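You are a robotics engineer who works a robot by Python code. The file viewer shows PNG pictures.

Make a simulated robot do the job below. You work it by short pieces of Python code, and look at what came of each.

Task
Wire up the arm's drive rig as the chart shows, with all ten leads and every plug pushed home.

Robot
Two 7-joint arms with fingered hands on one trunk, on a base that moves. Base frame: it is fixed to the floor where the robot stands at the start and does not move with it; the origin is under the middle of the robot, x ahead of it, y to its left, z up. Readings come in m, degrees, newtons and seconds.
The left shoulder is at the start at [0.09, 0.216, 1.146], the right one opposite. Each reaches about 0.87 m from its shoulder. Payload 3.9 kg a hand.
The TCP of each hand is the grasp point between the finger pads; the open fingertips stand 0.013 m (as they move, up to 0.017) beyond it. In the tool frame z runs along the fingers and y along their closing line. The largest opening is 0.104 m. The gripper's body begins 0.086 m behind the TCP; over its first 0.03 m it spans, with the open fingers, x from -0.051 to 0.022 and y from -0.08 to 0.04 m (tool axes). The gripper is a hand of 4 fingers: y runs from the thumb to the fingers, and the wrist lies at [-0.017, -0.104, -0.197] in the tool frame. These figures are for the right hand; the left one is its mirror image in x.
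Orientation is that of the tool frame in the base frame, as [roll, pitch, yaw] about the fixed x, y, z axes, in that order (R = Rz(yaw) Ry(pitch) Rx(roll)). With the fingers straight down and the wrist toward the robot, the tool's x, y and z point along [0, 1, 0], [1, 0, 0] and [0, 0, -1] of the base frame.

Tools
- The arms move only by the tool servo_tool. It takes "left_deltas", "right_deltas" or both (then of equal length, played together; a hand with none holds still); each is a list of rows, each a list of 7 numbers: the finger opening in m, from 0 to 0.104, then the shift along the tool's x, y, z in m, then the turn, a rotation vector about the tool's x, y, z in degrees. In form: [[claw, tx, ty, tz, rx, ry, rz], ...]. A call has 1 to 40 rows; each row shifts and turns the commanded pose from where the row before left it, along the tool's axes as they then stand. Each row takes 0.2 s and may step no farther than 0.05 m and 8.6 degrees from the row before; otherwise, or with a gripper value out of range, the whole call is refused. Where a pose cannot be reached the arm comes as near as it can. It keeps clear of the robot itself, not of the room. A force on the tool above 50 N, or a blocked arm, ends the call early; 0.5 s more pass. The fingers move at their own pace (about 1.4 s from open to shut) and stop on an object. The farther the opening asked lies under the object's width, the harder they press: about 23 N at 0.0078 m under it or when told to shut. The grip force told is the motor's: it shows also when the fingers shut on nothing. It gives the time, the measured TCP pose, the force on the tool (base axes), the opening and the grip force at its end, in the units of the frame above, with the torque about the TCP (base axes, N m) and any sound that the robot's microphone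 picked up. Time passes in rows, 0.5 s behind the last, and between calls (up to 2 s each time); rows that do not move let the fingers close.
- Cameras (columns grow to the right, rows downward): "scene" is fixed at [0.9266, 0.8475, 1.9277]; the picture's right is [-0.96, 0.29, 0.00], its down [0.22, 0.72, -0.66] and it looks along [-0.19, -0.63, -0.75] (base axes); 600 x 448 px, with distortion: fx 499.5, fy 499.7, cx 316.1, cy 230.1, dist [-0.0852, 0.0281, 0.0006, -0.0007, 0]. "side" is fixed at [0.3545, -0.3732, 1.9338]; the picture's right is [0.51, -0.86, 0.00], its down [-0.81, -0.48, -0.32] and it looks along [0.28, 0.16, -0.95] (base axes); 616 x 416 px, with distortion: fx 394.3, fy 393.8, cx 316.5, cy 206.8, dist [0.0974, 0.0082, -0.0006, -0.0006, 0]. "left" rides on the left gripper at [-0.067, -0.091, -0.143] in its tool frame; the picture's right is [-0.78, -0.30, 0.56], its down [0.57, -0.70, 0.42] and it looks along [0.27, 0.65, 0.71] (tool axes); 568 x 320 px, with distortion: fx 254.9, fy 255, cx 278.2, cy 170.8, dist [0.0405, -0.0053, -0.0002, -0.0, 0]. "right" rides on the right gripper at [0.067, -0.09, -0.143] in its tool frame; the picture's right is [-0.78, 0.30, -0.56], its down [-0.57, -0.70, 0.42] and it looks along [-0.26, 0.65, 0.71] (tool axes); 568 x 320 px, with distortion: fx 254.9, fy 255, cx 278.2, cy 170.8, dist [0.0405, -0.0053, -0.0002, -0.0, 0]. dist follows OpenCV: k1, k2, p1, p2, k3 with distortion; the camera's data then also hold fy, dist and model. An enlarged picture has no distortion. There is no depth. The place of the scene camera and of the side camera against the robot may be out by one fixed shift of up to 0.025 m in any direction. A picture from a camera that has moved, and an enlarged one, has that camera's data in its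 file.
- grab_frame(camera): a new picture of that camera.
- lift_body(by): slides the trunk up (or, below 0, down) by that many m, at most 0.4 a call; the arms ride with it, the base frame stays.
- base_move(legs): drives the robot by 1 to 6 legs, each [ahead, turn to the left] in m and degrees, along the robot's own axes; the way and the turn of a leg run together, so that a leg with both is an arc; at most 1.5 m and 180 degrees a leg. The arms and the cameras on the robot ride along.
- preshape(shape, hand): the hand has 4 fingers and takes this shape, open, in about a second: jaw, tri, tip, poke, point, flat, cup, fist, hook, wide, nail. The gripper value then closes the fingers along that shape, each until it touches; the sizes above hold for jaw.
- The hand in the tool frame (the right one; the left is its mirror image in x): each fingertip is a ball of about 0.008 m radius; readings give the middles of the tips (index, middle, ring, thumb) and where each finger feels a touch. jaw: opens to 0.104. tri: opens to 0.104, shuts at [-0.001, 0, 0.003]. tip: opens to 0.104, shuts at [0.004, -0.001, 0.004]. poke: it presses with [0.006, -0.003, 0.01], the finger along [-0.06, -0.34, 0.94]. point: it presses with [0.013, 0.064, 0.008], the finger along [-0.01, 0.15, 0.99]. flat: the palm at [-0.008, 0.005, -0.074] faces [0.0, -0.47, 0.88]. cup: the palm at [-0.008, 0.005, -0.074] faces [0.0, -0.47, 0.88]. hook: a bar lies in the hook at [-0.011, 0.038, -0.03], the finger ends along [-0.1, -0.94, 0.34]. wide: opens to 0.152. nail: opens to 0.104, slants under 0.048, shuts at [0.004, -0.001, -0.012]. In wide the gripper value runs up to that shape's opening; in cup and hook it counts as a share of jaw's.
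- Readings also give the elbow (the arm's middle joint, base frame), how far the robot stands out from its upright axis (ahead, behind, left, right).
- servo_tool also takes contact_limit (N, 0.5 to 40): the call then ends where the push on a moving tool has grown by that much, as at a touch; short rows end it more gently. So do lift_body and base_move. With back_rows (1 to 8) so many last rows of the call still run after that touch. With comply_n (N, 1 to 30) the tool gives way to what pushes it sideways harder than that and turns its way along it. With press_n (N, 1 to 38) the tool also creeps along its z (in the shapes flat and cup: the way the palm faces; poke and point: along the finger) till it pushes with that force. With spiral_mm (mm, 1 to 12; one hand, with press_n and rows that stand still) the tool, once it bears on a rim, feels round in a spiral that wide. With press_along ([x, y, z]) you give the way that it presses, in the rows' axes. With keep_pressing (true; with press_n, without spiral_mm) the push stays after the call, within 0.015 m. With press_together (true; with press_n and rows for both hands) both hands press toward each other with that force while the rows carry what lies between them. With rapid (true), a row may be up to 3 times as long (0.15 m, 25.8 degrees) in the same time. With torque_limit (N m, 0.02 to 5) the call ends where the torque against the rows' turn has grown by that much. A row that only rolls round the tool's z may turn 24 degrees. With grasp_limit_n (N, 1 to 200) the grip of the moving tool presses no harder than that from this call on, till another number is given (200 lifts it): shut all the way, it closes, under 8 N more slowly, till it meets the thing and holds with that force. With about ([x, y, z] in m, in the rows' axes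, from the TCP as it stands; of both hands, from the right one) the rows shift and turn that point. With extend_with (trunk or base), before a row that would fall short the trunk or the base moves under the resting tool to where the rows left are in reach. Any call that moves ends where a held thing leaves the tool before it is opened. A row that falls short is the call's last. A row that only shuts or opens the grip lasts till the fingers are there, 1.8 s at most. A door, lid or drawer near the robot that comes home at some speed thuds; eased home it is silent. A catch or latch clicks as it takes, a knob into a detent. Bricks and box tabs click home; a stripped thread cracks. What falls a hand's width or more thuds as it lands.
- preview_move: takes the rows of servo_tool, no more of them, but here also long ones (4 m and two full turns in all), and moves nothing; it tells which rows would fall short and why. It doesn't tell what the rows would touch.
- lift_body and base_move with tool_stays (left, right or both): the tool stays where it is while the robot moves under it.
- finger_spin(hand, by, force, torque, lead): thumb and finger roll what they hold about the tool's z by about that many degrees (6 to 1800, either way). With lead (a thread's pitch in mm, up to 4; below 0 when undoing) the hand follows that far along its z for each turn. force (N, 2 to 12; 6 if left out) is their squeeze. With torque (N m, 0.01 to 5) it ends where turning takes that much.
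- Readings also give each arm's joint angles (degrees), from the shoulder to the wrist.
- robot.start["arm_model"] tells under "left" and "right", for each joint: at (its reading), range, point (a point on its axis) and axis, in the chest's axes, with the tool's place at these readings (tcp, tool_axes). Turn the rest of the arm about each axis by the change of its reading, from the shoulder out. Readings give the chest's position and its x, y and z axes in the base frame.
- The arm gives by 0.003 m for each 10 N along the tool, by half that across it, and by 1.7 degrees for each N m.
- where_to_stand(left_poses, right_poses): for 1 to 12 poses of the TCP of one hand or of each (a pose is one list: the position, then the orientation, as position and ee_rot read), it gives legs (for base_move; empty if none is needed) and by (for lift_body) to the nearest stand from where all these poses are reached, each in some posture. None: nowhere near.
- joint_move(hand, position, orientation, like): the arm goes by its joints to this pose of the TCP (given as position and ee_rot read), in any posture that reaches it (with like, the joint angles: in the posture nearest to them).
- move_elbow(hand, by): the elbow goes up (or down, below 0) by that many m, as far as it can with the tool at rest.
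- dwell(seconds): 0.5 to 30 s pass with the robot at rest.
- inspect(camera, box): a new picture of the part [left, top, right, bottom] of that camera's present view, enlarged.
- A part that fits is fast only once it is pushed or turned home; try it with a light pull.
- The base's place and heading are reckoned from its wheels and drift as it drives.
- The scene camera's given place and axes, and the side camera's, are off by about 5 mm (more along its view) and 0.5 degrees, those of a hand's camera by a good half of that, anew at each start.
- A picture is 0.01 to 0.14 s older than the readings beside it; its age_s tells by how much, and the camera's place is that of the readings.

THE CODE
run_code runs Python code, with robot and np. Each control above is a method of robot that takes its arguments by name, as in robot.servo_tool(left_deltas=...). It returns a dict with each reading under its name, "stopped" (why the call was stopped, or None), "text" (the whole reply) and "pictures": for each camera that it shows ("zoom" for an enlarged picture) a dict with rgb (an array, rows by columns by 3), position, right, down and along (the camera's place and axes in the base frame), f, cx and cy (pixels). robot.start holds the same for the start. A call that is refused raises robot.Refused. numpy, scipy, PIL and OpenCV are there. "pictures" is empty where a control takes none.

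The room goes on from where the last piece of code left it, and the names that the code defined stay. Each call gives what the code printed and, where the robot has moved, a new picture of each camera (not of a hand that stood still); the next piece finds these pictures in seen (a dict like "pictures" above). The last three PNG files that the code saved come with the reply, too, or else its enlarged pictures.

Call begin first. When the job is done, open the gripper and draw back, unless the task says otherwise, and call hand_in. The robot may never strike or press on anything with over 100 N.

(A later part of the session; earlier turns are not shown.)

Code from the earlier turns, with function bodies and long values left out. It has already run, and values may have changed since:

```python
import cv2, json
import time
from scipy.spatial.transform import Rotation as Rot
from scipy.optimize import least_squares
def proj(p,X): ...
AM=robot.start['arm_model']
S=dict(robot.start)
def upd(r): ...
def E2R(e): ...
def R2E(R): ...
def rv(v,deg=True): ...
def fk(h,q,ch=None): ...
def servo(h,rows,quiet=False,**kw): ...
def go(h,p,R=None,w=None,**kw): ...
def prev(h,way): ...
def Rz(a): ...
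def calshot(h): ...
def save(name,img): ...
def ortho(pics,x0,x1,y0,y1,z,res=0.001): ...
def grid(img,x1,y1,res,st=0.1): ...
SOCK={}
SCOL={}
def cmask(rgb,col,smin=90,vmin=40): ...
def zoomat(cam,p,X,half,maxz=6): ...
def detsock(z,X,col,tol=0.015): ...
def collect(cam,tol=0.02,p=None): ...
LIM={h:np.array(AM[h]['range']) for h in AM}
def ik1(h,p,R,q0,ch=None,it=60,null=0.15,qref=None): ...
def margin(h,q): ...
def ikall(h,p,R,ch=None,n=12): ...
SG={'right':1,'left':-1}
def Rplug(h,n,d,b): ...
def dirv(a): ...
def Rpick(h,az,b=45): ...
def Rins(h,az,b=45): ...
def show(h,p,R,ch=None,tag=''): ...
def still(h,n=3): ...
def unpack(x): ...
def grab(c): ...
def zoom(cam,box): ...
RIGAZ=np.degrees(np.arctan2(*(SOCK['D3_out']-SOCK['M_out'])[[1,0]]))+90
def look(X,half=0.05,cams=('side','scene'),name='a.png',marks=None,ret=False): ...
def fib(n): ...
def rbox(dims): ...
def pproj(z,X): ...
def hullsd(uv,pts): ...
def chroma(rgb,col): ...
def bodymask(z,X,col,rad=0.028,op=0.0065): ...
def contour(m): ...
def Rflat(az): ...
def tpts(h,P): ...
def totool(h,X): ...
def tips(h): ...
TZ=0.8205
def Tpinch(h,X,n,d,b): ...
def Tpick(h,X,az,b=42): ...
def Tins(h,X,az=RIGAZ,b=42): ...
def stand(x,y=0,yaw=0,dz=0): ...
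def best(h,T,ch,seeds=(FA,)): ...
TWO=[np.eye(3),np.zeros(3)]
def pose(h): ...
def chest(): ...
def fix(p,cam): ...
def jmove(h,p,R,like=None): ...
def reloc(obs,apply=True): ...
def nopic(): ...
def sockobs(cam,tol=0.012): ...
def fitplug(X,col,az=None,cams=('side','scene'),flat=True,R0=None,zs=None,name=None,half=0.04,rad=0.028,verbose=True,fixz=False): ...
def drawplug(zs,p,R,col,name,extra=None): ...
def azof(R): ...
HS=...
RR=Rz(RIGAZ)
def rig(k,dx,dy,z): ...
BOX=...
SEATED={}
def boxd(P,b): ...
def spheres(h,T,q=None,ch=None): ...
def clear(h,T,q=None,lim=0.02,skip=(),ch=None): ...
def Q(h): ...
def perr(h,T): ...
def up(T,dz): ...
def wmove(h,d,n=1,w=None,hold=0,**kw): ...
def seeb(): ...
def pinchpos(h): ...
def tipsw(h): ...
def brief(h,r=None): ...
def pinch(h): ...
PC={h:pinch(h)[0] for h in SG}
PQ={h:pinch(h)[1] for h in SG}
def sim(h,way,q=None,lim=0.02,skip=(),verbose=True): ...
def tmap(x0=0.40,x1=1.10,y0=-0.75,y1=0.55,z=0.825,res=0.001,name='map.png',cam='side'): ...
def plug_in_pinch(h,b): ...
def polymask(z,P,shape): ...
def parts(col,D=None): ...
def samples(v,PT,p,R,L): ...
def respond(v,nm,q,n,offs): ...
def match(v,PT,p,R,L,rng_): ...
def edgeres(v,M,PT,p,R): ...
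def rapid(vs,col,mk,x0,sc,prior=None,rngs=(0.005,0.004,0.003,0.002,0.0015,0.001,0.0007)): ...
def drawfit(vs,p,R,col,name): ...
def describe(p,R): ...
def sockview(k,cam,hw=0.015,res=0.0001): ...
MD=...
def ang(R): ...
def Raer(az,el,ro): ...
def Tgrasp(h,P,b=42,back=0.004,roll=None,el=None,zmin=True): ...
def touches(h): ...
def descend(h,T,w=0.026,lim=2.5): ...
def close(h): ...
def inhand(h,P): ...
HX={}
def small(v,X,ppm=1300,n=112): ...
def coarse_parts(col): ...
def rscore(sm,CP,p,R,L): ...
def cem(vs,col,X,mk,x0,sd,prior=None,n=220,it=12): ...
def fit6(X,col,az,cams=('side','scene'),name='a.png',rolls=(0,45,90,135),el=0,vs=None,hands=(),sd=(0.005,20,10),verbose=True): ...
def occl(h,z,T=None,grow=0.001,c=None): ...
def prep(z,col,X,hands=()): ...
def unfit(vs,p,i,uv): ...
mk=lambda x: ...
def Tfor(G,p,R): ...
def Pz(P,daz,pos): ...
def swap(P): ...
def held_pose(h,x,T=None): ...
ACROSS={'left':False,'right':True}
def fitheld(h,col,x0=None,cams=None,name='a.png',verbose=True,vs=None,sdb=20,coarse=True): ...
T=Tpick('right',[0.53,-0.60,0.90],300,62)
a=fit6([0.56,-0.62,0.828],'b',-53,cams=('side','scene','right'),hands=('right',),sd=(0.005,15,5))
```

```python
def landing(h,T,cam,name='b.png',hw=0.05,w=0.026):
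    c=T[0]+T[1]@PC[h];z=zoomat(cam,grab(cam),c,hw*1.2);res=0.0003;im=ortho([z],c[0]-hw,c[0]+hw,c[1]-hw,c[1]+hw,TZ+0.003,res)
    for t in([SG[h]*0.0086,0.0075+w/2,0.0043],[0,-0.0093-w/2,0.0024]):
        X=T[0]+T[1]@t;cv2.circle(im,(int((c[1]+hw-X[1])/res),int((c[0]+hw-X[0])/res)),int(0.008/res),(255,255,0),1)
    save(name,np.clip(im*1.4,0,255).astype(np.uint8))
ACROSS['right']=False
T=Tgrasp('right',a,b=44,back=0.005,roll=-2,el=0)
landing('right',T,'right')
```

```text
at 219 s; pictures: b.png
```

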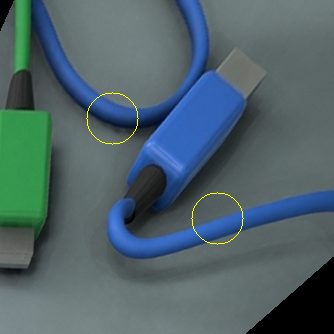

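```python
n=a[1][:,0].copy();n[2]=0
Tb=(T[0]-n*0.009,T[1])
sim('right',[up(Tb,0.03),Tb,T],lim=0.04)
descend('right',Tb,w=0.024)
r=wmove('right',n*0.009,n=5,contact_limit=4);print(tipsw('right'))
a2=fit6(a[0],'b',-40,cams=('scene','right'),hands=('right',),sd=(0.002,6,3),rolls=(0,))
print(inhand('right',a2))
```

```text
sim margin 23 err 0.0 q [-24  32  40 114  71 -53 -82] {'table': ('iPIP', 26)}
at [ 1.5  0.5 -0.2] tips z [0.8297 0.8299]
[[ 0.5625 -0.592   0.8311]
 [ 0.5347 -0.6214  0.8311]]
b p=[ 0.5593 -0.6059  0.8249] az=-54.6 el=6.5 roll=7.8 ['scene', 'right'] [8.5 2.8] coarse 901 alts [(11, 8)]
(array([0.0052, 0.0067, 0.0131]), array([[-0.7856, -0.0322, -0.618 ],
       [-0.0645,  0.9975,  0.03  ],
       [ 0.6154,  0.0635, -0.7856]]))
at 225 s; pictures: scene, right, side, a.png
```

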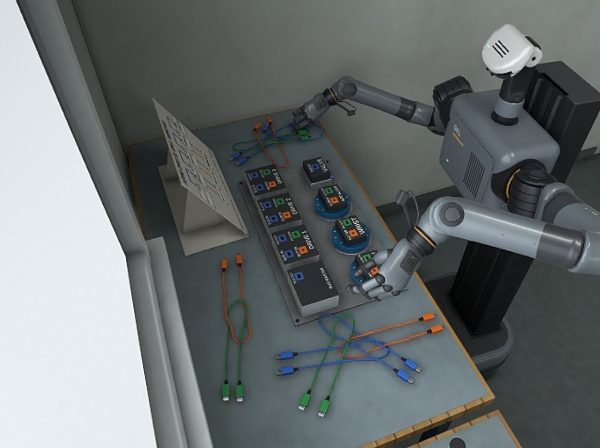

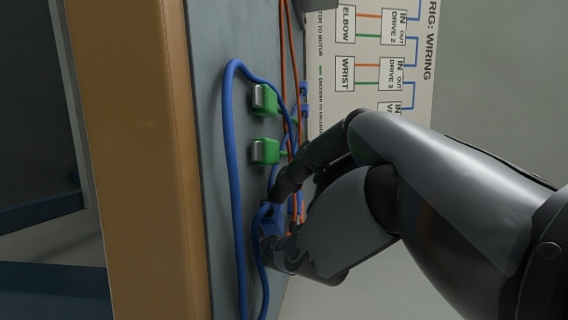

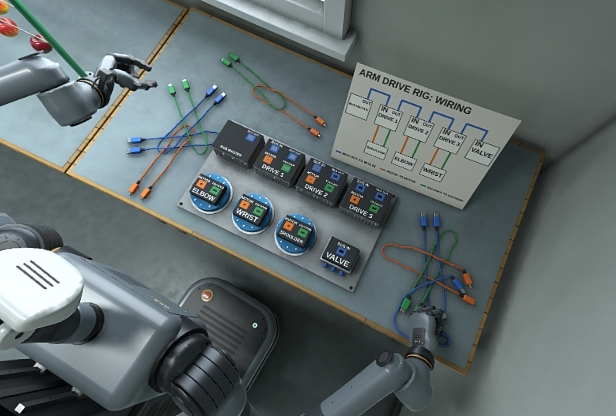

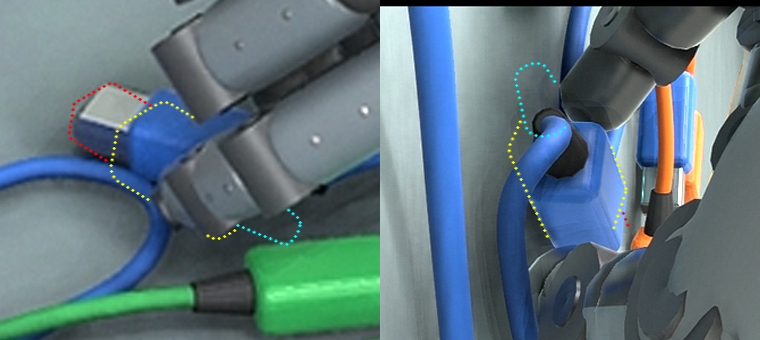

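```python
def refit(P,col,cams,hands,name='a.png',rolls=(-30,0,30),vs=None,rngs=(0.003,0.002,0.0015,0.001,0.0007,0.0007)):
    if vs is None:vs=[prep(z,col,P[0],hands) for z in look(P[0],0.035,cams=cams,name=None) if z is not None]
    mk=lambda x:(P[0]+x[:3],P[1]@rv([0,x[4],x[5]])@rv([x[3],0,0]));prior=lambda x:np.r_[x[:3]/0.004,0,x[4:]/10];sols=[]
    for ro in rolls:
        y,s,sv=rapid(vs,col,mk,[0,0,0,ro,0,0],np.array([.001,.001,.001,5,4,4]),prior,rngs=rngs);sols.append((s,sv,*mk(y)))
    sols.sort(key=lambda s:-s[0]);s,sv,p,R=sols[0]
    print(col,describe(p,R),[v['z']['cam'] for v in vs],sv,'alts',[(round(t[0]),round(ang(t[3])[2])) for t in sols[:5]])
    if name:drawfit(vs,p,R,col,name)
    refit.vs=vs;return p,R
a2=refit(a,'b',('scene','right'),('right',))
```

```text
b p=[ 0.555  -0.6084  0.8275] az=-40.4 el=0.0 roll=-0.4 ['scene', 'right'] [10.7 15.8] alts [(27, 0), (27, 0), (19, 30)]
at 225 s; pictures: a.png
```

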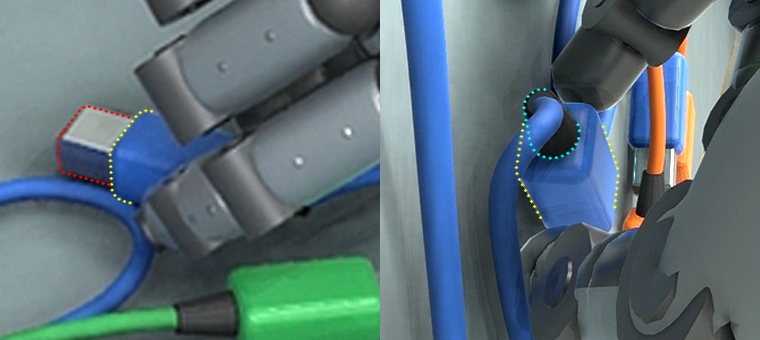

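```python
e=perr('right',Tgrasp('right',a2,b=44,back=0.005,roll=-2,el=0))[0];print(e)
wmove('right',[e[0],e[1],0])
r=wmove('right',[0,0,-0.003],n=3,contact_limit=2);print(tipsw('right'))
close('right')
wmove('right',[0,0,0.02],n=4)
fitheld('right','b',[44,0.005,0.002,0,0,0],coarse=False)
```

```text
[ 0.0021  0.0019 -0.0016]
right p=[0.5515, -0.6053, 0.8357] F=[-1.5, -0.2, 2.8] w=0.0243 g=0.0 q=[-25, 33, 39, 114, 70, -51, -80] | right_touch: [-, -, -, [0.0048, -0.0228, 0.0133]] | stopped in row 3 (right hand): the force on the tool changed by as much as was asked; 
[[ 0.5638 -0.5902  0.8303]
 [ 0.5356 -0.6188  0.8309]]
right p=[0.5526, -0.6041, 0.8352] F=[1.5, 1.1, 3.5] w=0.0071 g=23.3 q=[-25, 33, 39, 114, 70, -51, -80] | right_touch: [[0.0052, 0.007, 0.0053], -, -, [-0.0016, -0.0076, 0.004]]
held b=43.6 back=9.5 high=1.6 side=-0.1 roll=-0.8 yaw=1.1 ['right', 'scene', 'side'] [ 1.4 13.7  3.4] [(18, 44)]
at 229 s; pictures: scene, right, side, a.png
```

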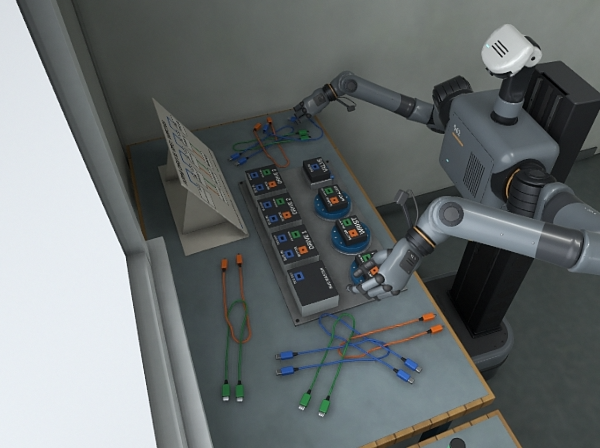

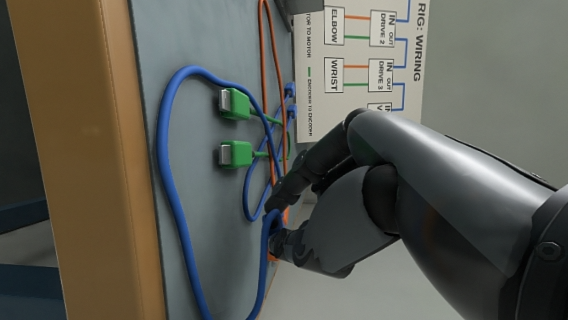

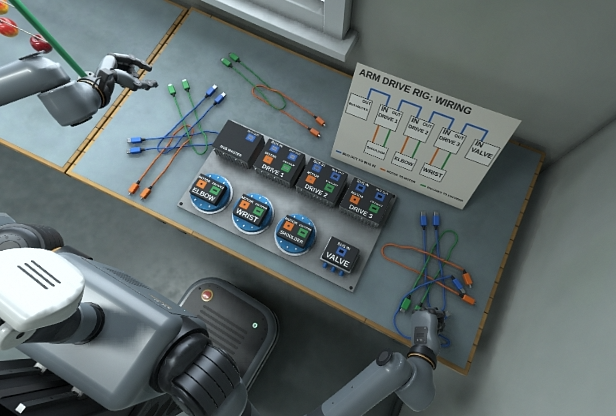

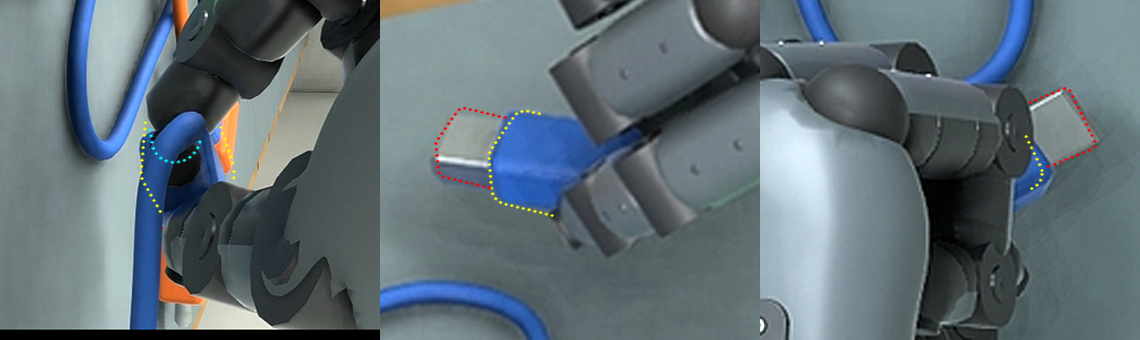

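```python
def hov(k,dz): return SOCK[k]+[0,0,dz]
for ways in ([Tpick('right',[0.56,-0.58,0.92],-50,50),Tins('right',[0.60,-0.50,0.97],90,44),Tins('right',[0.66,-0.38,0.98],40,44),Tins('right',hov('D2_out',0.08),RIGAZ,44),Tins('right',hov('D2_out',0.024),RIGAZ,44)],
             [Tpick('right',[0.58,-0.56,0.92],-40,50),Tpinch('right',[0.62,-0.48,0.97],Raer(-40,-30,0)[:,0],Raer(-40,-30,45)[:,2]*-1,44),Tins('right',[0.66,-0.38,0.98],40,44),Tins('right',hov('D2_out',0.08),RIGAZ,44),Tins('right',hov('D2_out',0.024),RIGAZ,44)]):
    sim('right',ways,lim=0.04);prev('right',ways)
T=Tins('right',hov('D2_out',0.024),RIGAZ,44)
for q in ikall('right',*T):print(np.round(q),round(margin('right',q)),clear('right',T,q,0.08))
```

```text
sim margin 0 err 0.0307 q [  31   18  -33  100  -16 -111  144] {'V': ('fore', 32), 'SH': ('fore', 12), 'table': ('fore', 30), 'plate': ('fore', 30), 'drives': ('rPIP', 11)}
preview: every row is in reach
right fingertips at the last pose, as now bent (base frame): [[0.759, -0.194, 0.904], [0.704, -0.181, 0.937], [0.686, -0.175, 0.93], [0.75, -0.169, 0.9]]
sim margin 6 err 0.0 q [  26   -3  -19   96  -40 -102  127] {'table': ('fore', 15), 'SH': ('fore', 15), 'plate': ('fore', 17), 'WR': ('fore2', 33), 'drives': ('rPIP', 11)}
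preview: every row is in reach
right fingertips at the last pose, as now bent (base frame): [[0.759, -0.194, 0.904], [0.704, -0.181, 0.937], [0.686, -0.175, 0.93], [0.75, -0.168, 0.9]]
[ 101.   52. -105.   95. -118.   84.    4.] 31 [('table', 'rPIP', 71), ('plate', 'rPIP', 64), ('drives', 'rPIP', 11), ('SH', 'rMCP', 77)]
[ 24.  -5.  -3. 111. 137. 101. -74.] 14 [('table', 'fore', 31), ('plate', 'fore', 41), ('drives', 'rPIP', 11), ('WR', 'fore2', 57), ('SH', 'fore', 36)]
[  95.   55. -108.  115.   54.  -89. -159.] 13 [('table', 'rPIP', 71), ('plate', 'rPIP', 64), ('drives', 'rPIP', 11), ('SH', 'rMCP', 77)]
[ 24. -11. -13.  95. -48. -97. 122.] 12 [('table', 'fore', 19), ('plate', 'fore', 20), ('drives', 'rPIP', 11), ('WR', 'fore2', 27), ('SH', 'fore2', 28)]
[  37.   29.  -42.  104.   -2. -114.  155.] 1 [('table', 'fore', 56), ('plate', 'fore', 54), ('drives', 'rPIP', 11), ('SH', 'fore', 24), ('V', 'fore', 22)]
at 229 s; pictures: scene, side
```

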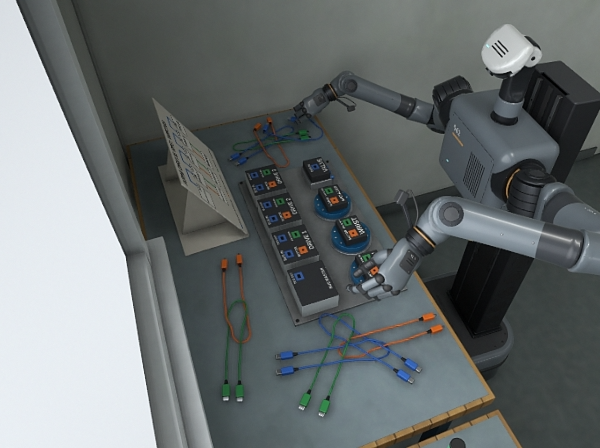

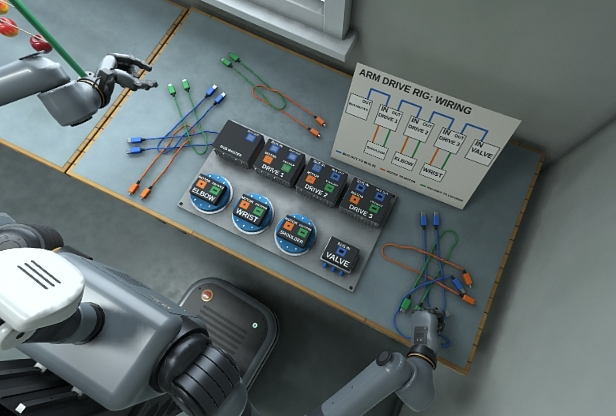

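```python
def jsim(h,q0,q1,n=12,lim=0.05,verbose=True):
    worst={};pts=[]
    for t in np.linspace(0,1,n+1):
        q=np.array(q0)*(1-t)+np.array(q1)*t;T=fk(h,q);pts.append(T[0]+T[1]@PC[h])
        for k,s,d in clear(h,T,q,lim):
            if d<worst.get(k,('',999))[1]:worst[k]=(s,d)
    if verbose:print('jsim',[tuple(np.round(p,2).tolist()) for p in pts[::2]],worst)
    return np.array(pts),worst
def ikq(h,T,seed,null=0.15,qref=None):
    q,e=ik1(h,T[0],T[1],seed,null=null,qref=qref)
    if e>0.002:print('IK err',round(e,4))
    return q
T1=Tpick('right',[0.57,-0.57,0.94],-45,50);q1=ikq('right',T1,Q('right'),0)
T2=Tins('right',[0.66,-0.36,1.0],25,44)
for seed in([95,55,-108,115,54,-89,-159],[101,52,-105,95,-118,84,4]):
    q2=ikq('right',T2,seed);print(q1.round(),q2.round(),margin('right',q2));jsim('right',q1,q2)
    qm=ikq('right',T1,(q1+q2)/2 if seed[4]>0 else [10,100,-40,110,-60,40,50]);print('mid',qm.round());jsim('right',q1,qm);jsim('right',qm,q2)
```

```text
IK err 0.1085
[-21.  41.  42. 124.  62. -62. -52.] [  14.  126.  -28.  141.   47.  -51. -172.] 0.0
jsim [(0.57, -0.57, 0.94), (0.64, -0.5, 0.99), (0.69, -0.43, 1.03), (0.71, -0.37, 1.04), (0.71, -0.33, 1.04), (0.69, -0.33, 1.02), (0.66, -0.37, 1.01)] {}
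mid [-19.  39.  42. 124.  61. -65. -53.]
jsim [(0.57, -0.57, 0.94), (0.57, -0.57, 0.94), (0.57, -0.57, 0.94), (0.57, -0.57, 0.94), (0.57, -0.57, 0.94), (0.57, -0.57, 0.94), (0.57, -0.57, 0.94)] {}
jsim [(0.57, -0.57, 0.94), (0.64, -0.51, 1.0), (0.69, -0.43, 1.04), (0.71, -0.37, 1.05), (0.71, -0.33, 1.05), (0.69, -0.33, 1.02), (0.66, -0.37, 1.01)] {}
[-21.  41.  42. 124.  62. -62. -52.] [  63.  114.  -61.  126. -117.   61.  -40.] 18.373604436778024
jsim [(0.57, -0.57, 0.94), (0.69, -0.52, 1.1), (0.73, -0.36, 1.27), (0.68, -0.16, 1.3), (0.64, -0.06, 1.18), (0.65, -0.14, 1.04), (0.66, -0.36, 1.0)] {}
mid [  80.  138. -114.  126.   55.    0.   -7.]
jsim [(0.57, -0.57, 0.94), (0.7, -0.4, 0.98), (0.74, -0.28, 0.98), (0.74, -0.28, 0.96), (0.72, -0.36, 0.94), (0.66, -0.48, 0.95), (0.57, -0.57, 0.94)] {'drives': ('itip', 48)}
jsim [(0.57, -0.57, 0.94), (0.64, -0.5, 1.02), (0.66, -0.39, 1.05), (0.64, -0.31, 1.04), (0.62, -0.28, 1.0), (0.62, -0.31, 0.98), (0.66, -0.36, 1.0)] {}
at 229 s; pictures: none, as the robot has not moved
```

```python
from scipy.sparse import lil_matrix
from scipy.spatial.transform import Slerp
AXN={h:np.array(AM[h]['axis'])/np.linalg.norm(AM[h]['axis'],axis=1)[:,None] for h in SG}
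def fkN(h,Qs):
    c,C=chest();m=AM[h];N=len(Qs);R=np.tile(C,(N,1,1));t=np.tile(c,(N,1));pts=[]
    for i in range(7):
        a=AXN[h][i];p=np.array(m['point'][i]);pts.append(R@p+t);th=np.radians(Qs[:,i]-m['at'][i])[:,None,None]
        K=np.array([[0,-a[2],a[1]],[a[2],0,-a[0]],[-a[1],a[0],0]]);Ri=np.eye(3)+np.sin(th)*K+(1-np.cos(th))*(K@K)
        t=np.einsum('nij,nj->ni',R,p-Ri@p)+t;R=R@Ri
    return R@np.array(m['tcp'])+t,R@np.array(m['tool_axes']).T,np.stack(pts,1)
HSP=np.array([s[1] for s in HS]);HSR=np.array([s[2] for s in HS])
def sphN(h,Qs):
    P,R,pts=fkN(h,Qs);A=np.einsum('nij,kj->nki',R,HSP*[SG[h],1,1])+P[:,None];B=[];r=[]
    for a,b,rr in((1,3,0.06),(3,4,0.055),(4,5,0.045),(5,6,0.045)):
        for t in(0.33,0.66,1):B.append(pts[:,a]*(1-t)+pts[:,b]*t);r.append(rr)
    return P,R,np.concatenate([A,np.stack(B,1)],1),np.r_[HSR,r]
def plan(h,q1,via=(),N=10,q0=None,floor=0.93,verbose=True,wpos=0.015,wrot=25):
    q0=Q(h) if q0 is None else np.array(q0,float);q1=np.array(q1,float);L=LIM[h];ts=np.linspace(0,1,2*N+1)
    Te=[fk(h,q0),fk(h,q1)];poly=np.array([Te[0][0]+Te[0][1]@PC[h]]+[np.array(v,float) for v in via]+[Te[1][0]+Te[1][1]@PC[h]])
    s=np.r_[0,np.cumsum(np.linalg.norm(np.diff(poly,axis=0),axis=1)+0.01)];s/=s[-1];Pd=np.array([np.interp(ts,s,poly[:,k]) for k in range(3)]).T
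    Zd=Slerp([0,1],Rot.from_matrix([Te[0][1],Te[1][1]]))(ts).as_matrix()[:,:,2]
    oh='left' if h=='right' else 'right';_,_,OS,OR=sphN(oh,Q(oh)[None]);OS=OS[0];c,C=chest()
    BX=[BOX[k] for k in('table','wall','back','sill','chart')]+[(rig('D2_in',-0.125,0.04,(floor+0.8)/2),RR,np.array([0.16,0.28,(floor-0.8)/2]))]
    body=(c+C@[-0.02,0,-0.1],C,np.array([0.13,0.14,0.45]));nh=len(HSP)
    def full(x):
        K=np.vstack([q0,x.reshape(-1,7),q1]);F=np.zeros((2*N+1,7));F[::2]=K;F[1::2]=(K[1:]+K[:-1])/2;return K,F
    def res(x):
        K,F=full(x);P,R,Sp,r=sphN(h,F);pc=P+R@PC[h]
        d=np.stack([boxd(Sp,b)-r for b in BX],-1).min(-1);do=(np.linalg.norm(Sp[:,:,None]-OS,axis=-1)-OR).min(-1)-r;db=(boxd(Sp,body)-r)[:,list(range(nh))+list(range(nh+3,nh+12))]
        return np.concatenate([((pc-Pd)/wpos).ravel(),((R[:,:,2]-Zd)/np.radians(wrot)).ravel(),(np.diff(K,2,axis=0)/8).ravel(),(np.diff(K,axis=0)/25).ravel(),
            (np.clip(10-np.minimum(K-L[:,0],L[:,1]-K),0,None)[1:-1]/2).ravel(),(np.clip(0.025-d,0,None)/0.006).ravel(),(np.clip(0.04-do,0,None)/0.008).ravel(),(np.clip(0.03-db,0,None)/0.008).ravel()])
    x0=np.array([q0+(q1-q0)*t for t in np.linspace(0,1,N+1)[1:-1]]).ravel()
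    sol=least_squares(res,x0,x_scale=10,max_nfev=40);K,F=full(sol.x);P,R,Sp,r=sphN(h,F);pc=P+R@PC[h]
    if verbose:
        worst={}
        for q in F:
            for k,s_,d in clear(h,fk(h,q),q,0.03):
                if d<worst.get(k,('',999))[1]:worst[k]=(s_,d)
        print('plan cost',round(sol.cost,1),'dev mm',round(np.linalg.norm(pc-Pd,axis=1).max()*1000),'zdev',round(np.degrees(np.linalg.norm(R[:,:,2]-Zd,axis=1).max())),'margin',round(min(margin(h,q) for q in K)),'step',np.abs(np.diff(K,axis=0)).max().round(),'other',round(((np.linalg.norm(Sp[:,:,None]-OS,axis=-1)-OR).min(-1)-r).min(),3),worst)
    return K
def runplan(h,K,Tend=None,upto=None):
    for i,q in enumerate(K[1:upto],1):
        T=Tend if (i==len(K)-1 and Tend is not None) else fk(h,q)
        p=TWO[0].T@(T[0]-TWO[1]);R=TWO[0].T@T[1]
        r=upd(robot.joint_move(hand=h,position=p.tolist(),orientation=R2E(R).tolist(),like=q.tolist()))
        if r.get('stopped') or np.abs(Q(h)-q).max()>25:print('knot',i,'wanted',q.round());break
    brief(h,r);return r
go('right',*T1,step=0.01,quiet=True)
T2=Tins('right',[0.71,-0.27,0.99],RIGAZ,44);q2=ikq('right',T2,[101,52,-105,95,-118,84,4]);print(q2.round())
t0=time.time();K=plan('right',q2,via=[[0.61,-0.47,0.99]]);print(K.round(),time.time()-t0)
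```

```text
[  98.   78.  -92.  113. -120.   91.   -9.]
plan cost 28.9 dev mm 8 zdev 26 margin 12 step 33.0 other 0.366 {}
[[ -21.   41.   42.  124.   62.  -62.  -52.]
 [ -35.   50.   36.  130.   51.  -42.  -23.]
 [ -47.   58.   34.  131.   37.  -21.    4.]
 [ -54.   66.   33.  125.   21.   -0.   26.]
 [ -53.   73.   31.  115.    3.   20.   42.]
 [ -41.   81.   25.  102.  -16.   39.   51.]
 [ -19.   88.   13.   94.  -35.   56.   51.]
 [   9.   90.   -6.   93.  -55.   70.   44.]
 [  40.   90.  -30.   97.  -75.   81.   30.]
 [  70.   86.  -59.  104.  -97.   88.   12.]
 [  98.   78.  -92.  113. -120.   91.   -9.]] 9.509165525436401
at 231 s; pictures: scene, right, side
```

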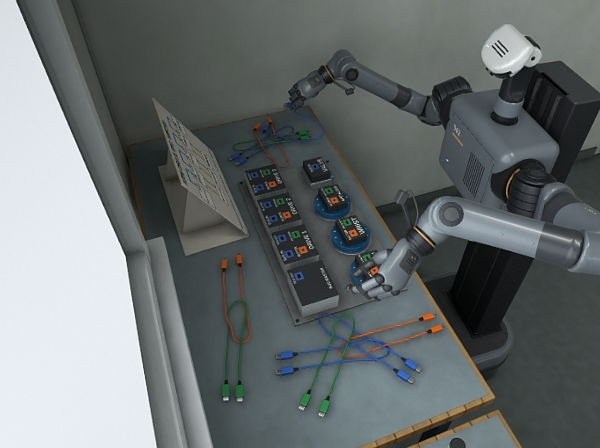

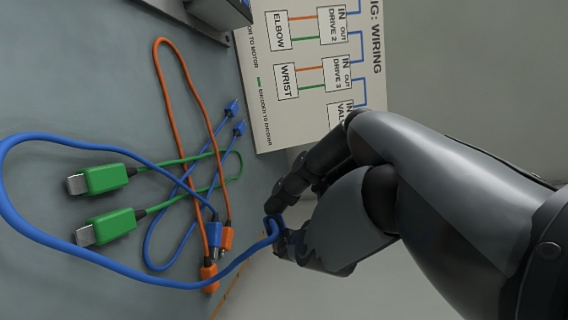

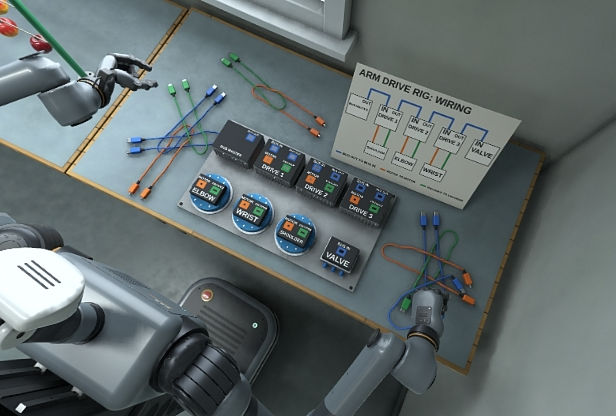

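```python
runplan('right',K,T2)
fitheld('right','b',HX['right'])
look([0.68,-0.42,0.9],0.18,name='b.png');
```

```text
right p=[0.7058, -0.2696, 0.99] F=[-0.2, -0.5, -0.1] w=0.0003 g=10.7 q=[95, 78, -88, 113, -121, 92, -10] | right_touch: [[0.0037, 0.0025, 0.0041], -, -, [-0.0087, -0.0086, 0.0018]]
held b=44.3 back=9.6 high=0.7 side=0.1 roll=-3.2 yaw=2.4 ['right', 'scene', 'side'] [6.4 7.5 1.9] [(16, 44), (15, 45)]
at 245 s; pictures: scene, right, side, a.png, b.png
```

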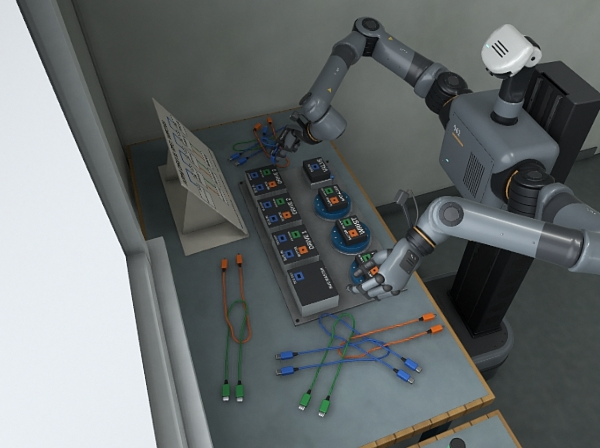

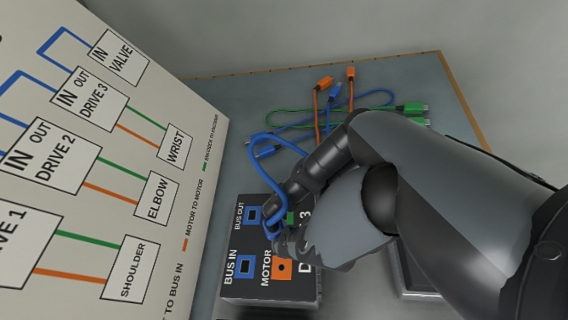

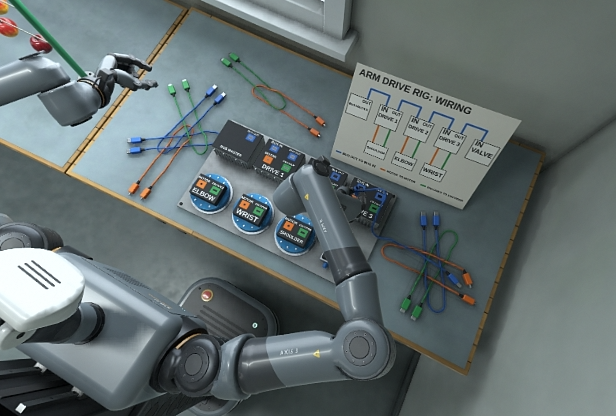

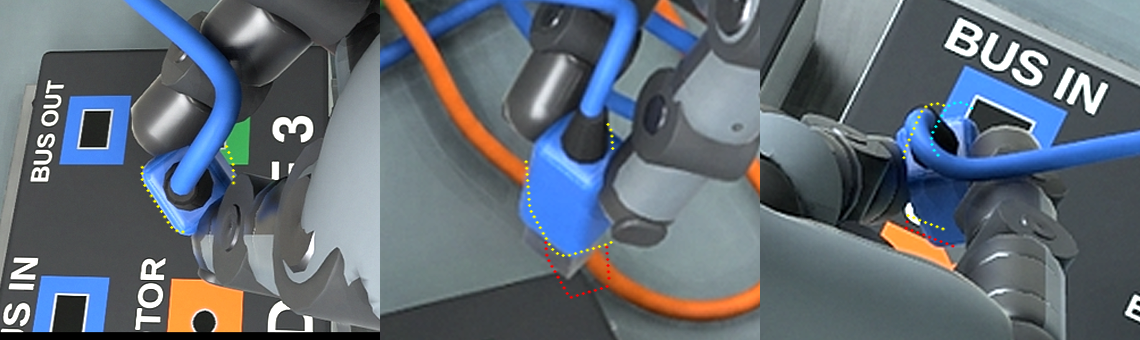

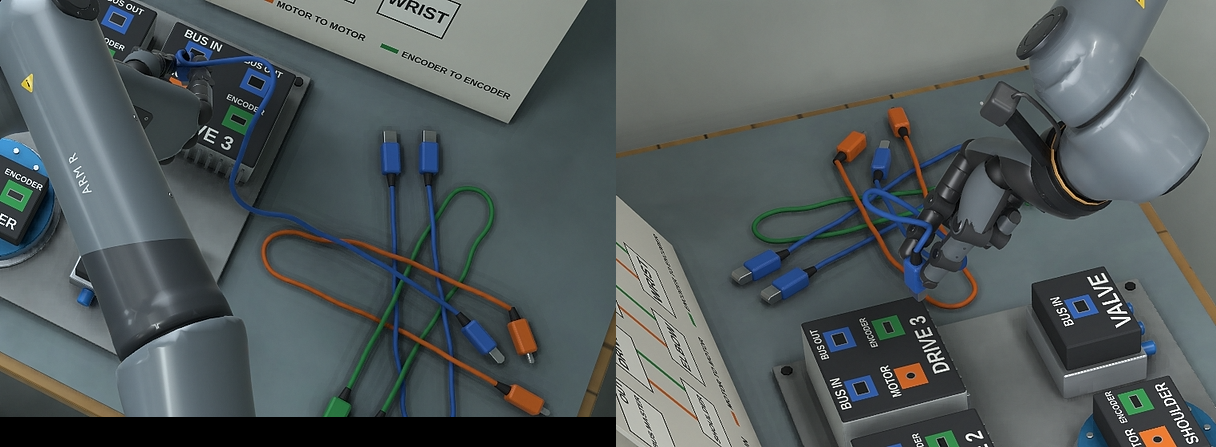

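```python
print(S['right_touch'],tips('right'))
r=servo('right',[[0,0,0,0,0,0,0]]*3,grasp_limit_n=8);print(tips('right'))
def touchpts(h):
    t=S.get(h+'_touch')
    if isinstance(t,str):t=eval(t.replace('-,','None,').replace('-]','None]'))
    return None if (not t or t[0] is None or t[3] is None or isinstance(t[0],str) or isinstance(t[3],str)) else (np.array(t[0]),np.array(t[3]))
def guess(h,b,back=0.006):
    p,R=pose(h);a_,b_=touchpts(h);u=(a_-b_)/np.linalg.norm(a_-b_);z=np.array([0,0,1.]);z-=u*(u@z);z/=np.linalg.norm(z);Qm=np.array([np.cross(u,z),u,z]).T
    Rp=R@Qm@plug_in_pinch(h,b);return p+R@(a_+b_)/2+Rp[:,0]*back,(Rp@rv([90,0,0]) if ACROSS[h] else Rp)
def vdesc(P):
    n=P[1][:,0];w=P[1][:,1];tw=(np.degrees(np.arctan2(w[1],w[0]))-RIGAZ)%180-90
    return 'lean x %.1f y %.1f twist %.1f'%(np.degrees(np.arcsin(n[0])),np.degrees(np.arcsin(n[1])),tw)
P=guess('right',44,0.009);print(vdesc(P))
P=refit(P,'b',('right','scene','side'),('right',),rolls=(-15,0,15));print(vdesc(P))
```

```text
[[0.0037, 0.0025, 0.0041], None, None, [-0.0087, -0.0086, 0.0018]] (array([0.0071, 0.0043, 0.0059]), array([-0.0129, -0.0112,  0.0023]))
right p=[0.7056, -0.2698, 0.9902] F=[0.7, -0.5, -0.2] w=0.0003 g=4.4 q=[95, 78, -88, 113, -121, 92, -10] | right_touch: [[0.0065, 0.0052, 0.0054], -, -, [-0.003, -0.0096, 0.0041]]
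(array([0.0071, 0.009 , 0.0053]), array([-0.005 , -0.0154,  0.0041]))
lean x 0.9 y -9.5 twist 15.0
b p=[ 0.7126 -0.2691  0.9774] az=-130.0 el=-82.6 roll=42.3 ['right', 'scene', 'side'] [12.7 22.4 15. ] alts [(49, 42), (49, 42), (49, 42)]
lean x -4.7 y -5.6 twist 3.9
at 246 s; pictures: scene, side, a.png
```

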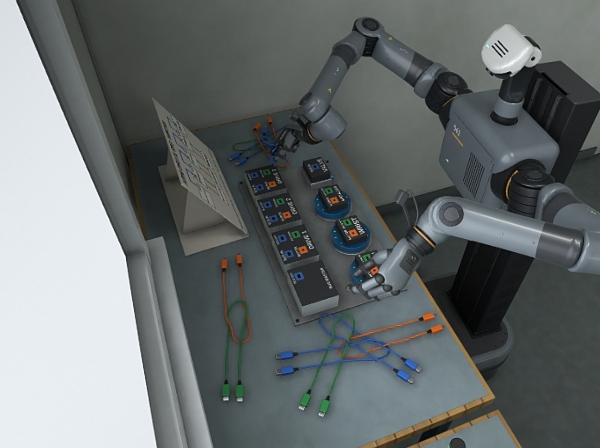

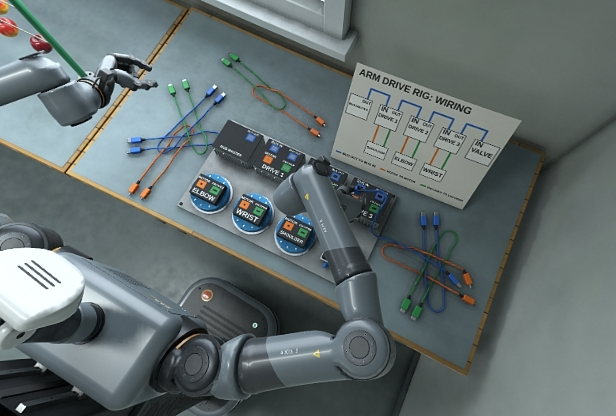

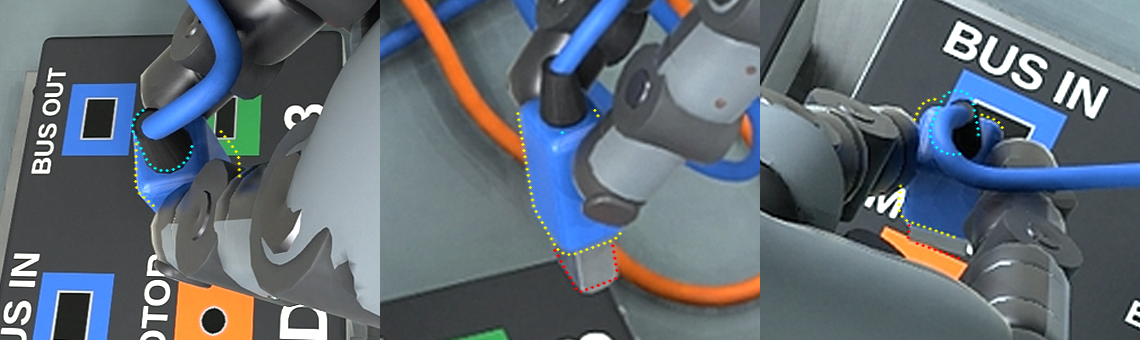

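```python
def tipof(P,col): return P[0]+P[1][:,0]*(MD[col][0]/2+MD[col][4])
def target(k,P,gap,free=False,off=(0,0)):
    col=SCOL[k];n=np.array([0,0,-1.]);w=RR[:,1].copy()
    if free:w=P[1][:,1]*[1,1,0];w/=np.linalg.norm(w)
    if w@P[1][:,1]<0:w=-w
    return SOCK[k]+[off[0],off[1],gap+MD[col][0]/2+MD[col][4]],np.array([n,w,np.cross(n,w)]).T
def camfix(h,near):
    p=grab(h);d=[]
    for k,X in SOCK.items():
        if np.linalg.norm(X-near)>0.16 or k in SEATED:continue
        z=zoomat(h,p,X,0.03)
        if z is None:continue
        o=detsock(z,X,SCOL[k],0.005)
        if o is not None and abs(max(o[2][:2])-0.025)<0.0011 and abs(min(o[2][:2])-0.022)<0.0011:d.append((1/(0.03+np.linalg.norm(X-near))**2,X-o[1]))
    if not d:return np.zeros(3),0
    return sum(w*x for w,x in d)/sum(w for w,x in d),len(d)
HG={}
def measure(h,k,name='a.png',cams=None,rolls=(0,),extra=(),wide=False):
    col=SCOL[k];p,R=pose(h);G=HG[h];P=(p+R@G[0],R@G[1]);cams=cams or (h,'scene','side')+tuple(extra);vs=[]
    for z in look(P[0],0.035,cams=cams,name=None):
        if z is None:continue
        v=prep(z,col,P[0],(h,))
        if z['cam'] in SG:
            d,n=camfix(z['cam'],SOCK[k]);z['position']=z['position']+d
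            if n==0:print('no camfix',z['cam'])
        u=proj(z,P[0]);r=.02*v['ppm'];sl=np.s_[max(0,int(u[1]-r)):int(u[1]+r),max(0,int(u[0]-r)):int(u[0]+r)]
        if (v['f'][sl]>0.6).sum()/v['ppm']**2>2e-5:vs.append(v)
    piv=pinchpos(h);u=R@PQ[h][:,1];best=None
    for db in((-24,-12,0,12,24) if wide else(-7,0,7)):
        Rb=rv(u*db);P0=(piv+Rb@(P[0]-piv),Rb@P[1])
        for ro in rolls:
            mk=lambda x:(P0[0]+x[:3],P0[1]@rv([0,x[4],x[5]])@rv([x[3],0,0]));prior=lambda x:np.r_[x[:3]/0.004,x[3]/30,x[4:]/12]
            y,s,sv=rapid(vs,col,mk,[0,0,0,ro,0,0],np.array([.001,.001,.001,5,4,4]),prior,rngs=(0.0025,0.002,0.0015,0.001,0.0007,0.0007))
            if best is None or s>best[0]:best=(s,sv,mk(y))
    P=best[2];HG[h]=inhand(h,P);t=RR.T@(tipof(P,col)-SOCK[k])*1000;nt=PQ[h].T@HG[h][1][:,0]
    print(f"{k}: tip dx {t[0]:.1f} dy {t[1]:.1f} dz {t[2]:.1f} |",vdesc(P),f"| b {np.degrees(np.arctan2(-SG[h]*nt[0],nt[2])):.0f}",[v['z']['cam'] for v in vs],best[1],'g',S[h+'_grasp_force'])
    if name:drawfit(vs,*P,col,name)
    measure.P=P;measure.vs=vs;return P
def heldP(h):
    p,R=pose(h);return p+R@HG[h][0],R@HG[h][1]
def align(h,k,gap,free=False,off=(0,0),step=0.006,**kw):
    T=Tfor(HG[h],*target(k,heldP(h),gap,free,off));c=clear(h,T,None,0.004)
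    if c:print('tight',c)
    return go(h,*T,step=step,astep=3,quiet=True,**kw)
HG['right']=inhand('right',P)
T=Tfor(HG['right'],*target('D2_out',P,0.035));sim('right',[T,up(T,-0.047)],lim=0.03)
align('right','D2_out',0.035,step=0.01)
measure('right','D2_out',name=None)
align('right','D2_out',0.010)
measure('right','D2_out');brief('right')
```

```text
sim margin 23 err 0.0 q [  92   56  -94   99 -124   88    9] {'drives': ('rPIP', 7)}
no camfix right
D2_out: tip dx 1.7 dy -1.2 dz 34.0 | lean x 2.7 y -1.6 twist 7.7 | b 46 ['right', 'scene', 'side'] [14.9 14.7 12.6] g 2.8
no camfix right
D2_out: tip dx 0.8 dy 2.1 dz 9.8 | lean x -0.5 y 2.5 twist -5.0 | b 48 ['right', 'scene', 'side'] [15.4 23.1 13.3] g 3.7
right p=[0.7498, -0.1849, 0.9285] F=[1.0, -0.9, 0.1] w=0.0003 g=3.7 q=[91, 54, -88, 94, -120, 95, 9]
at 250 s; pictures: scene, right, side, a.png
```

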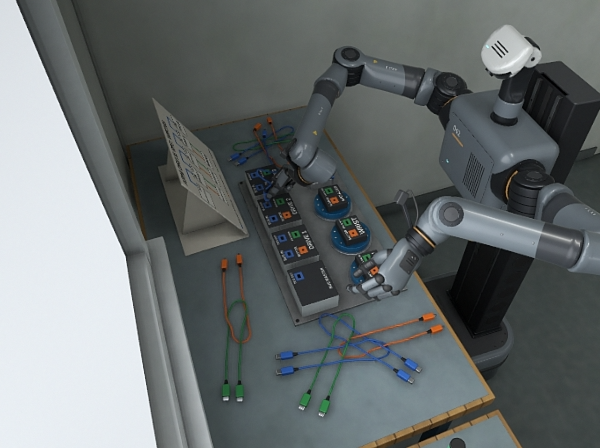

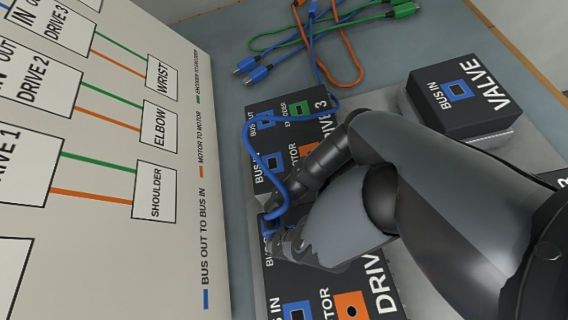

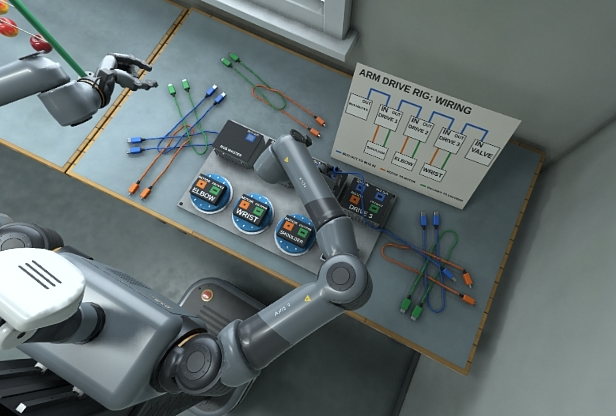

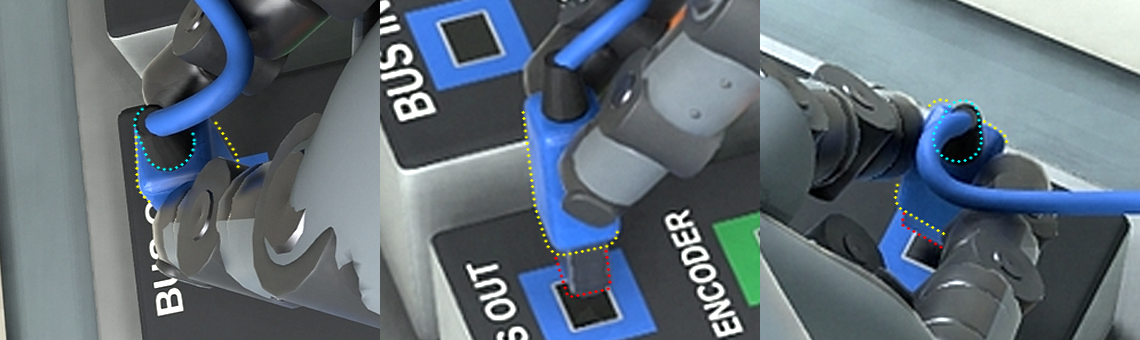

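```python
def blendG(G1,G2,t=0.5):
    return G1[0]*(1-t)+G2[0]*t,G1[1]@rv(Rot.from_matrix(G1[1].T@G2[1]).as_rotvec(degrees=True)*t)
def closeups(k,cams=('scene','side'),name='b.png',dz=0.006,mag=9000,P=None):
    ims=[]
    for c in cams:
        X=SOCK[k]+[0,0,dz];z=zoomat(c,grab(c),X,0.02)
        if z is None:continue
        u=proj(z,X);kk=mag/(z['f']/((X-z['position'])@z['along']));M=np.array([[kk,0,200-kk*u[0]],[0,kk,200-kk*u[1]]])
        im=cv2.warpAffine(z['rgb'],M,(400,400),flags=cv2.INTER_CUBIC);im=(255*(im/255.)**0.75).astype(np.uint8);ims.append(im)
    save(name,np.hstack(ims))
P=measure.P;HG['right']=inhand('right',(P[0],Rz(2.5)@P[1]))
align('right','D2_out',0.002,step=0.002)
measure('right','D2_out');closeups('D2_out',('scene','side','right'))
```

```text
no camfix right
D2_out: tip dx -0.5 dy 2.0 dz 0.9 | lean x -0.4 y 3.8 twist -2.0 | b 48 ['right', 'scene', 'side'] [17.4 16.9 12.8] g 4.1
at 252 s; pictures: scene, right, side, a.png, b.png
```

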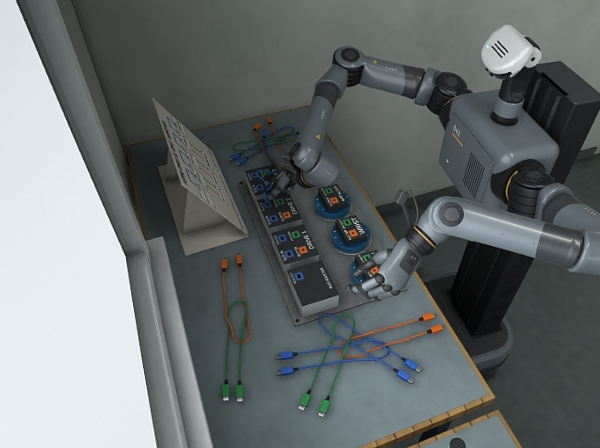

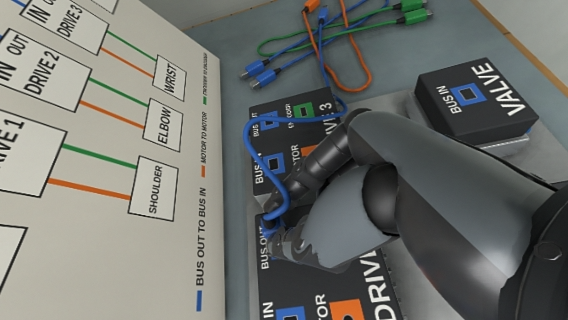

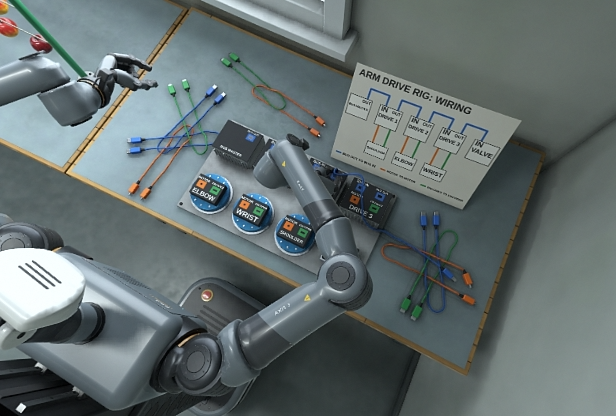

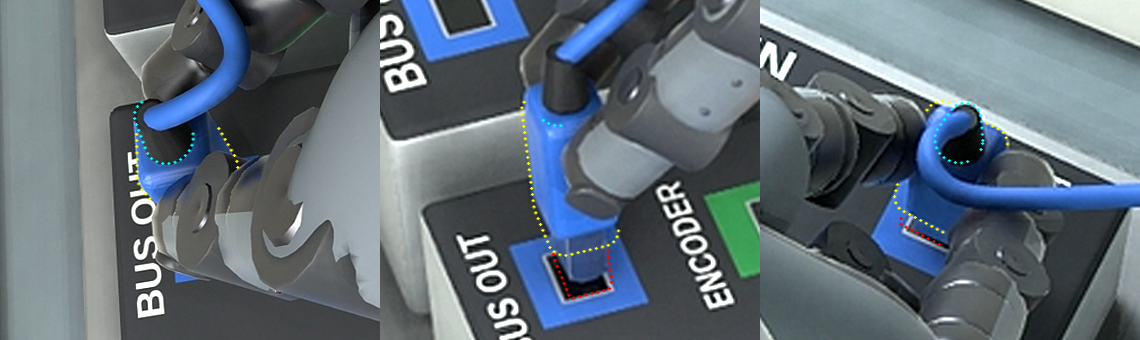

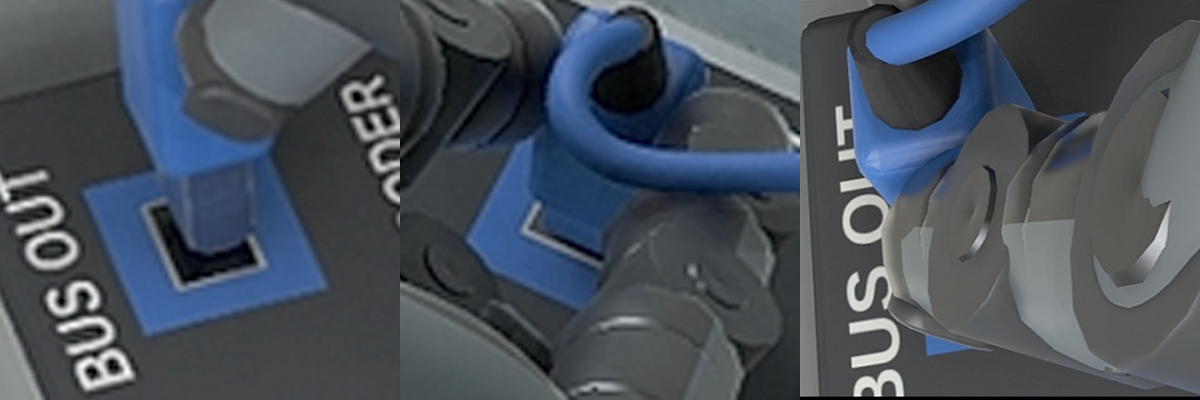

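```python
z0=pose('right')[0][2]
r=wmove('right',[0,0,-0.014],n=14,contact_limit=3);brief('right',r);print('went',z0-pose('right')[0][2])
closeups('D2_out',('scene','side','right'))
```

```text
right p=[0.7471, -0.1846, 0.9166] F=[-0.5, -0.3, 0.2] w=0.0003 g=7.0 q=[90, 54, -90, 96, -123, 95, 9] | right_touch: [[0.0052, 0.0045, 0.0051], -, -, [-0.0018, -0.0086, 0.005]] | stopped in row 10 (right hand): the force on the tool changed by as much as was asked; 
right p=[0.7471, -0.1846, 0.9166] F=[-0.5, -0.3, 0.2] w=0.0003 g=7.0 q=[90, 54, -90, 96, -123, 95, 9] | right_touch: [[0.0052, 0.0045, 0.0051], -, -, [-0.0018, -0.0086, 0.005]] | stopped in row 10 (right hand): the force on the tool changed by as much as was asked; 
went 0.0044000000000000705
at 254 s; pictures: scene, right, side, b.png
```

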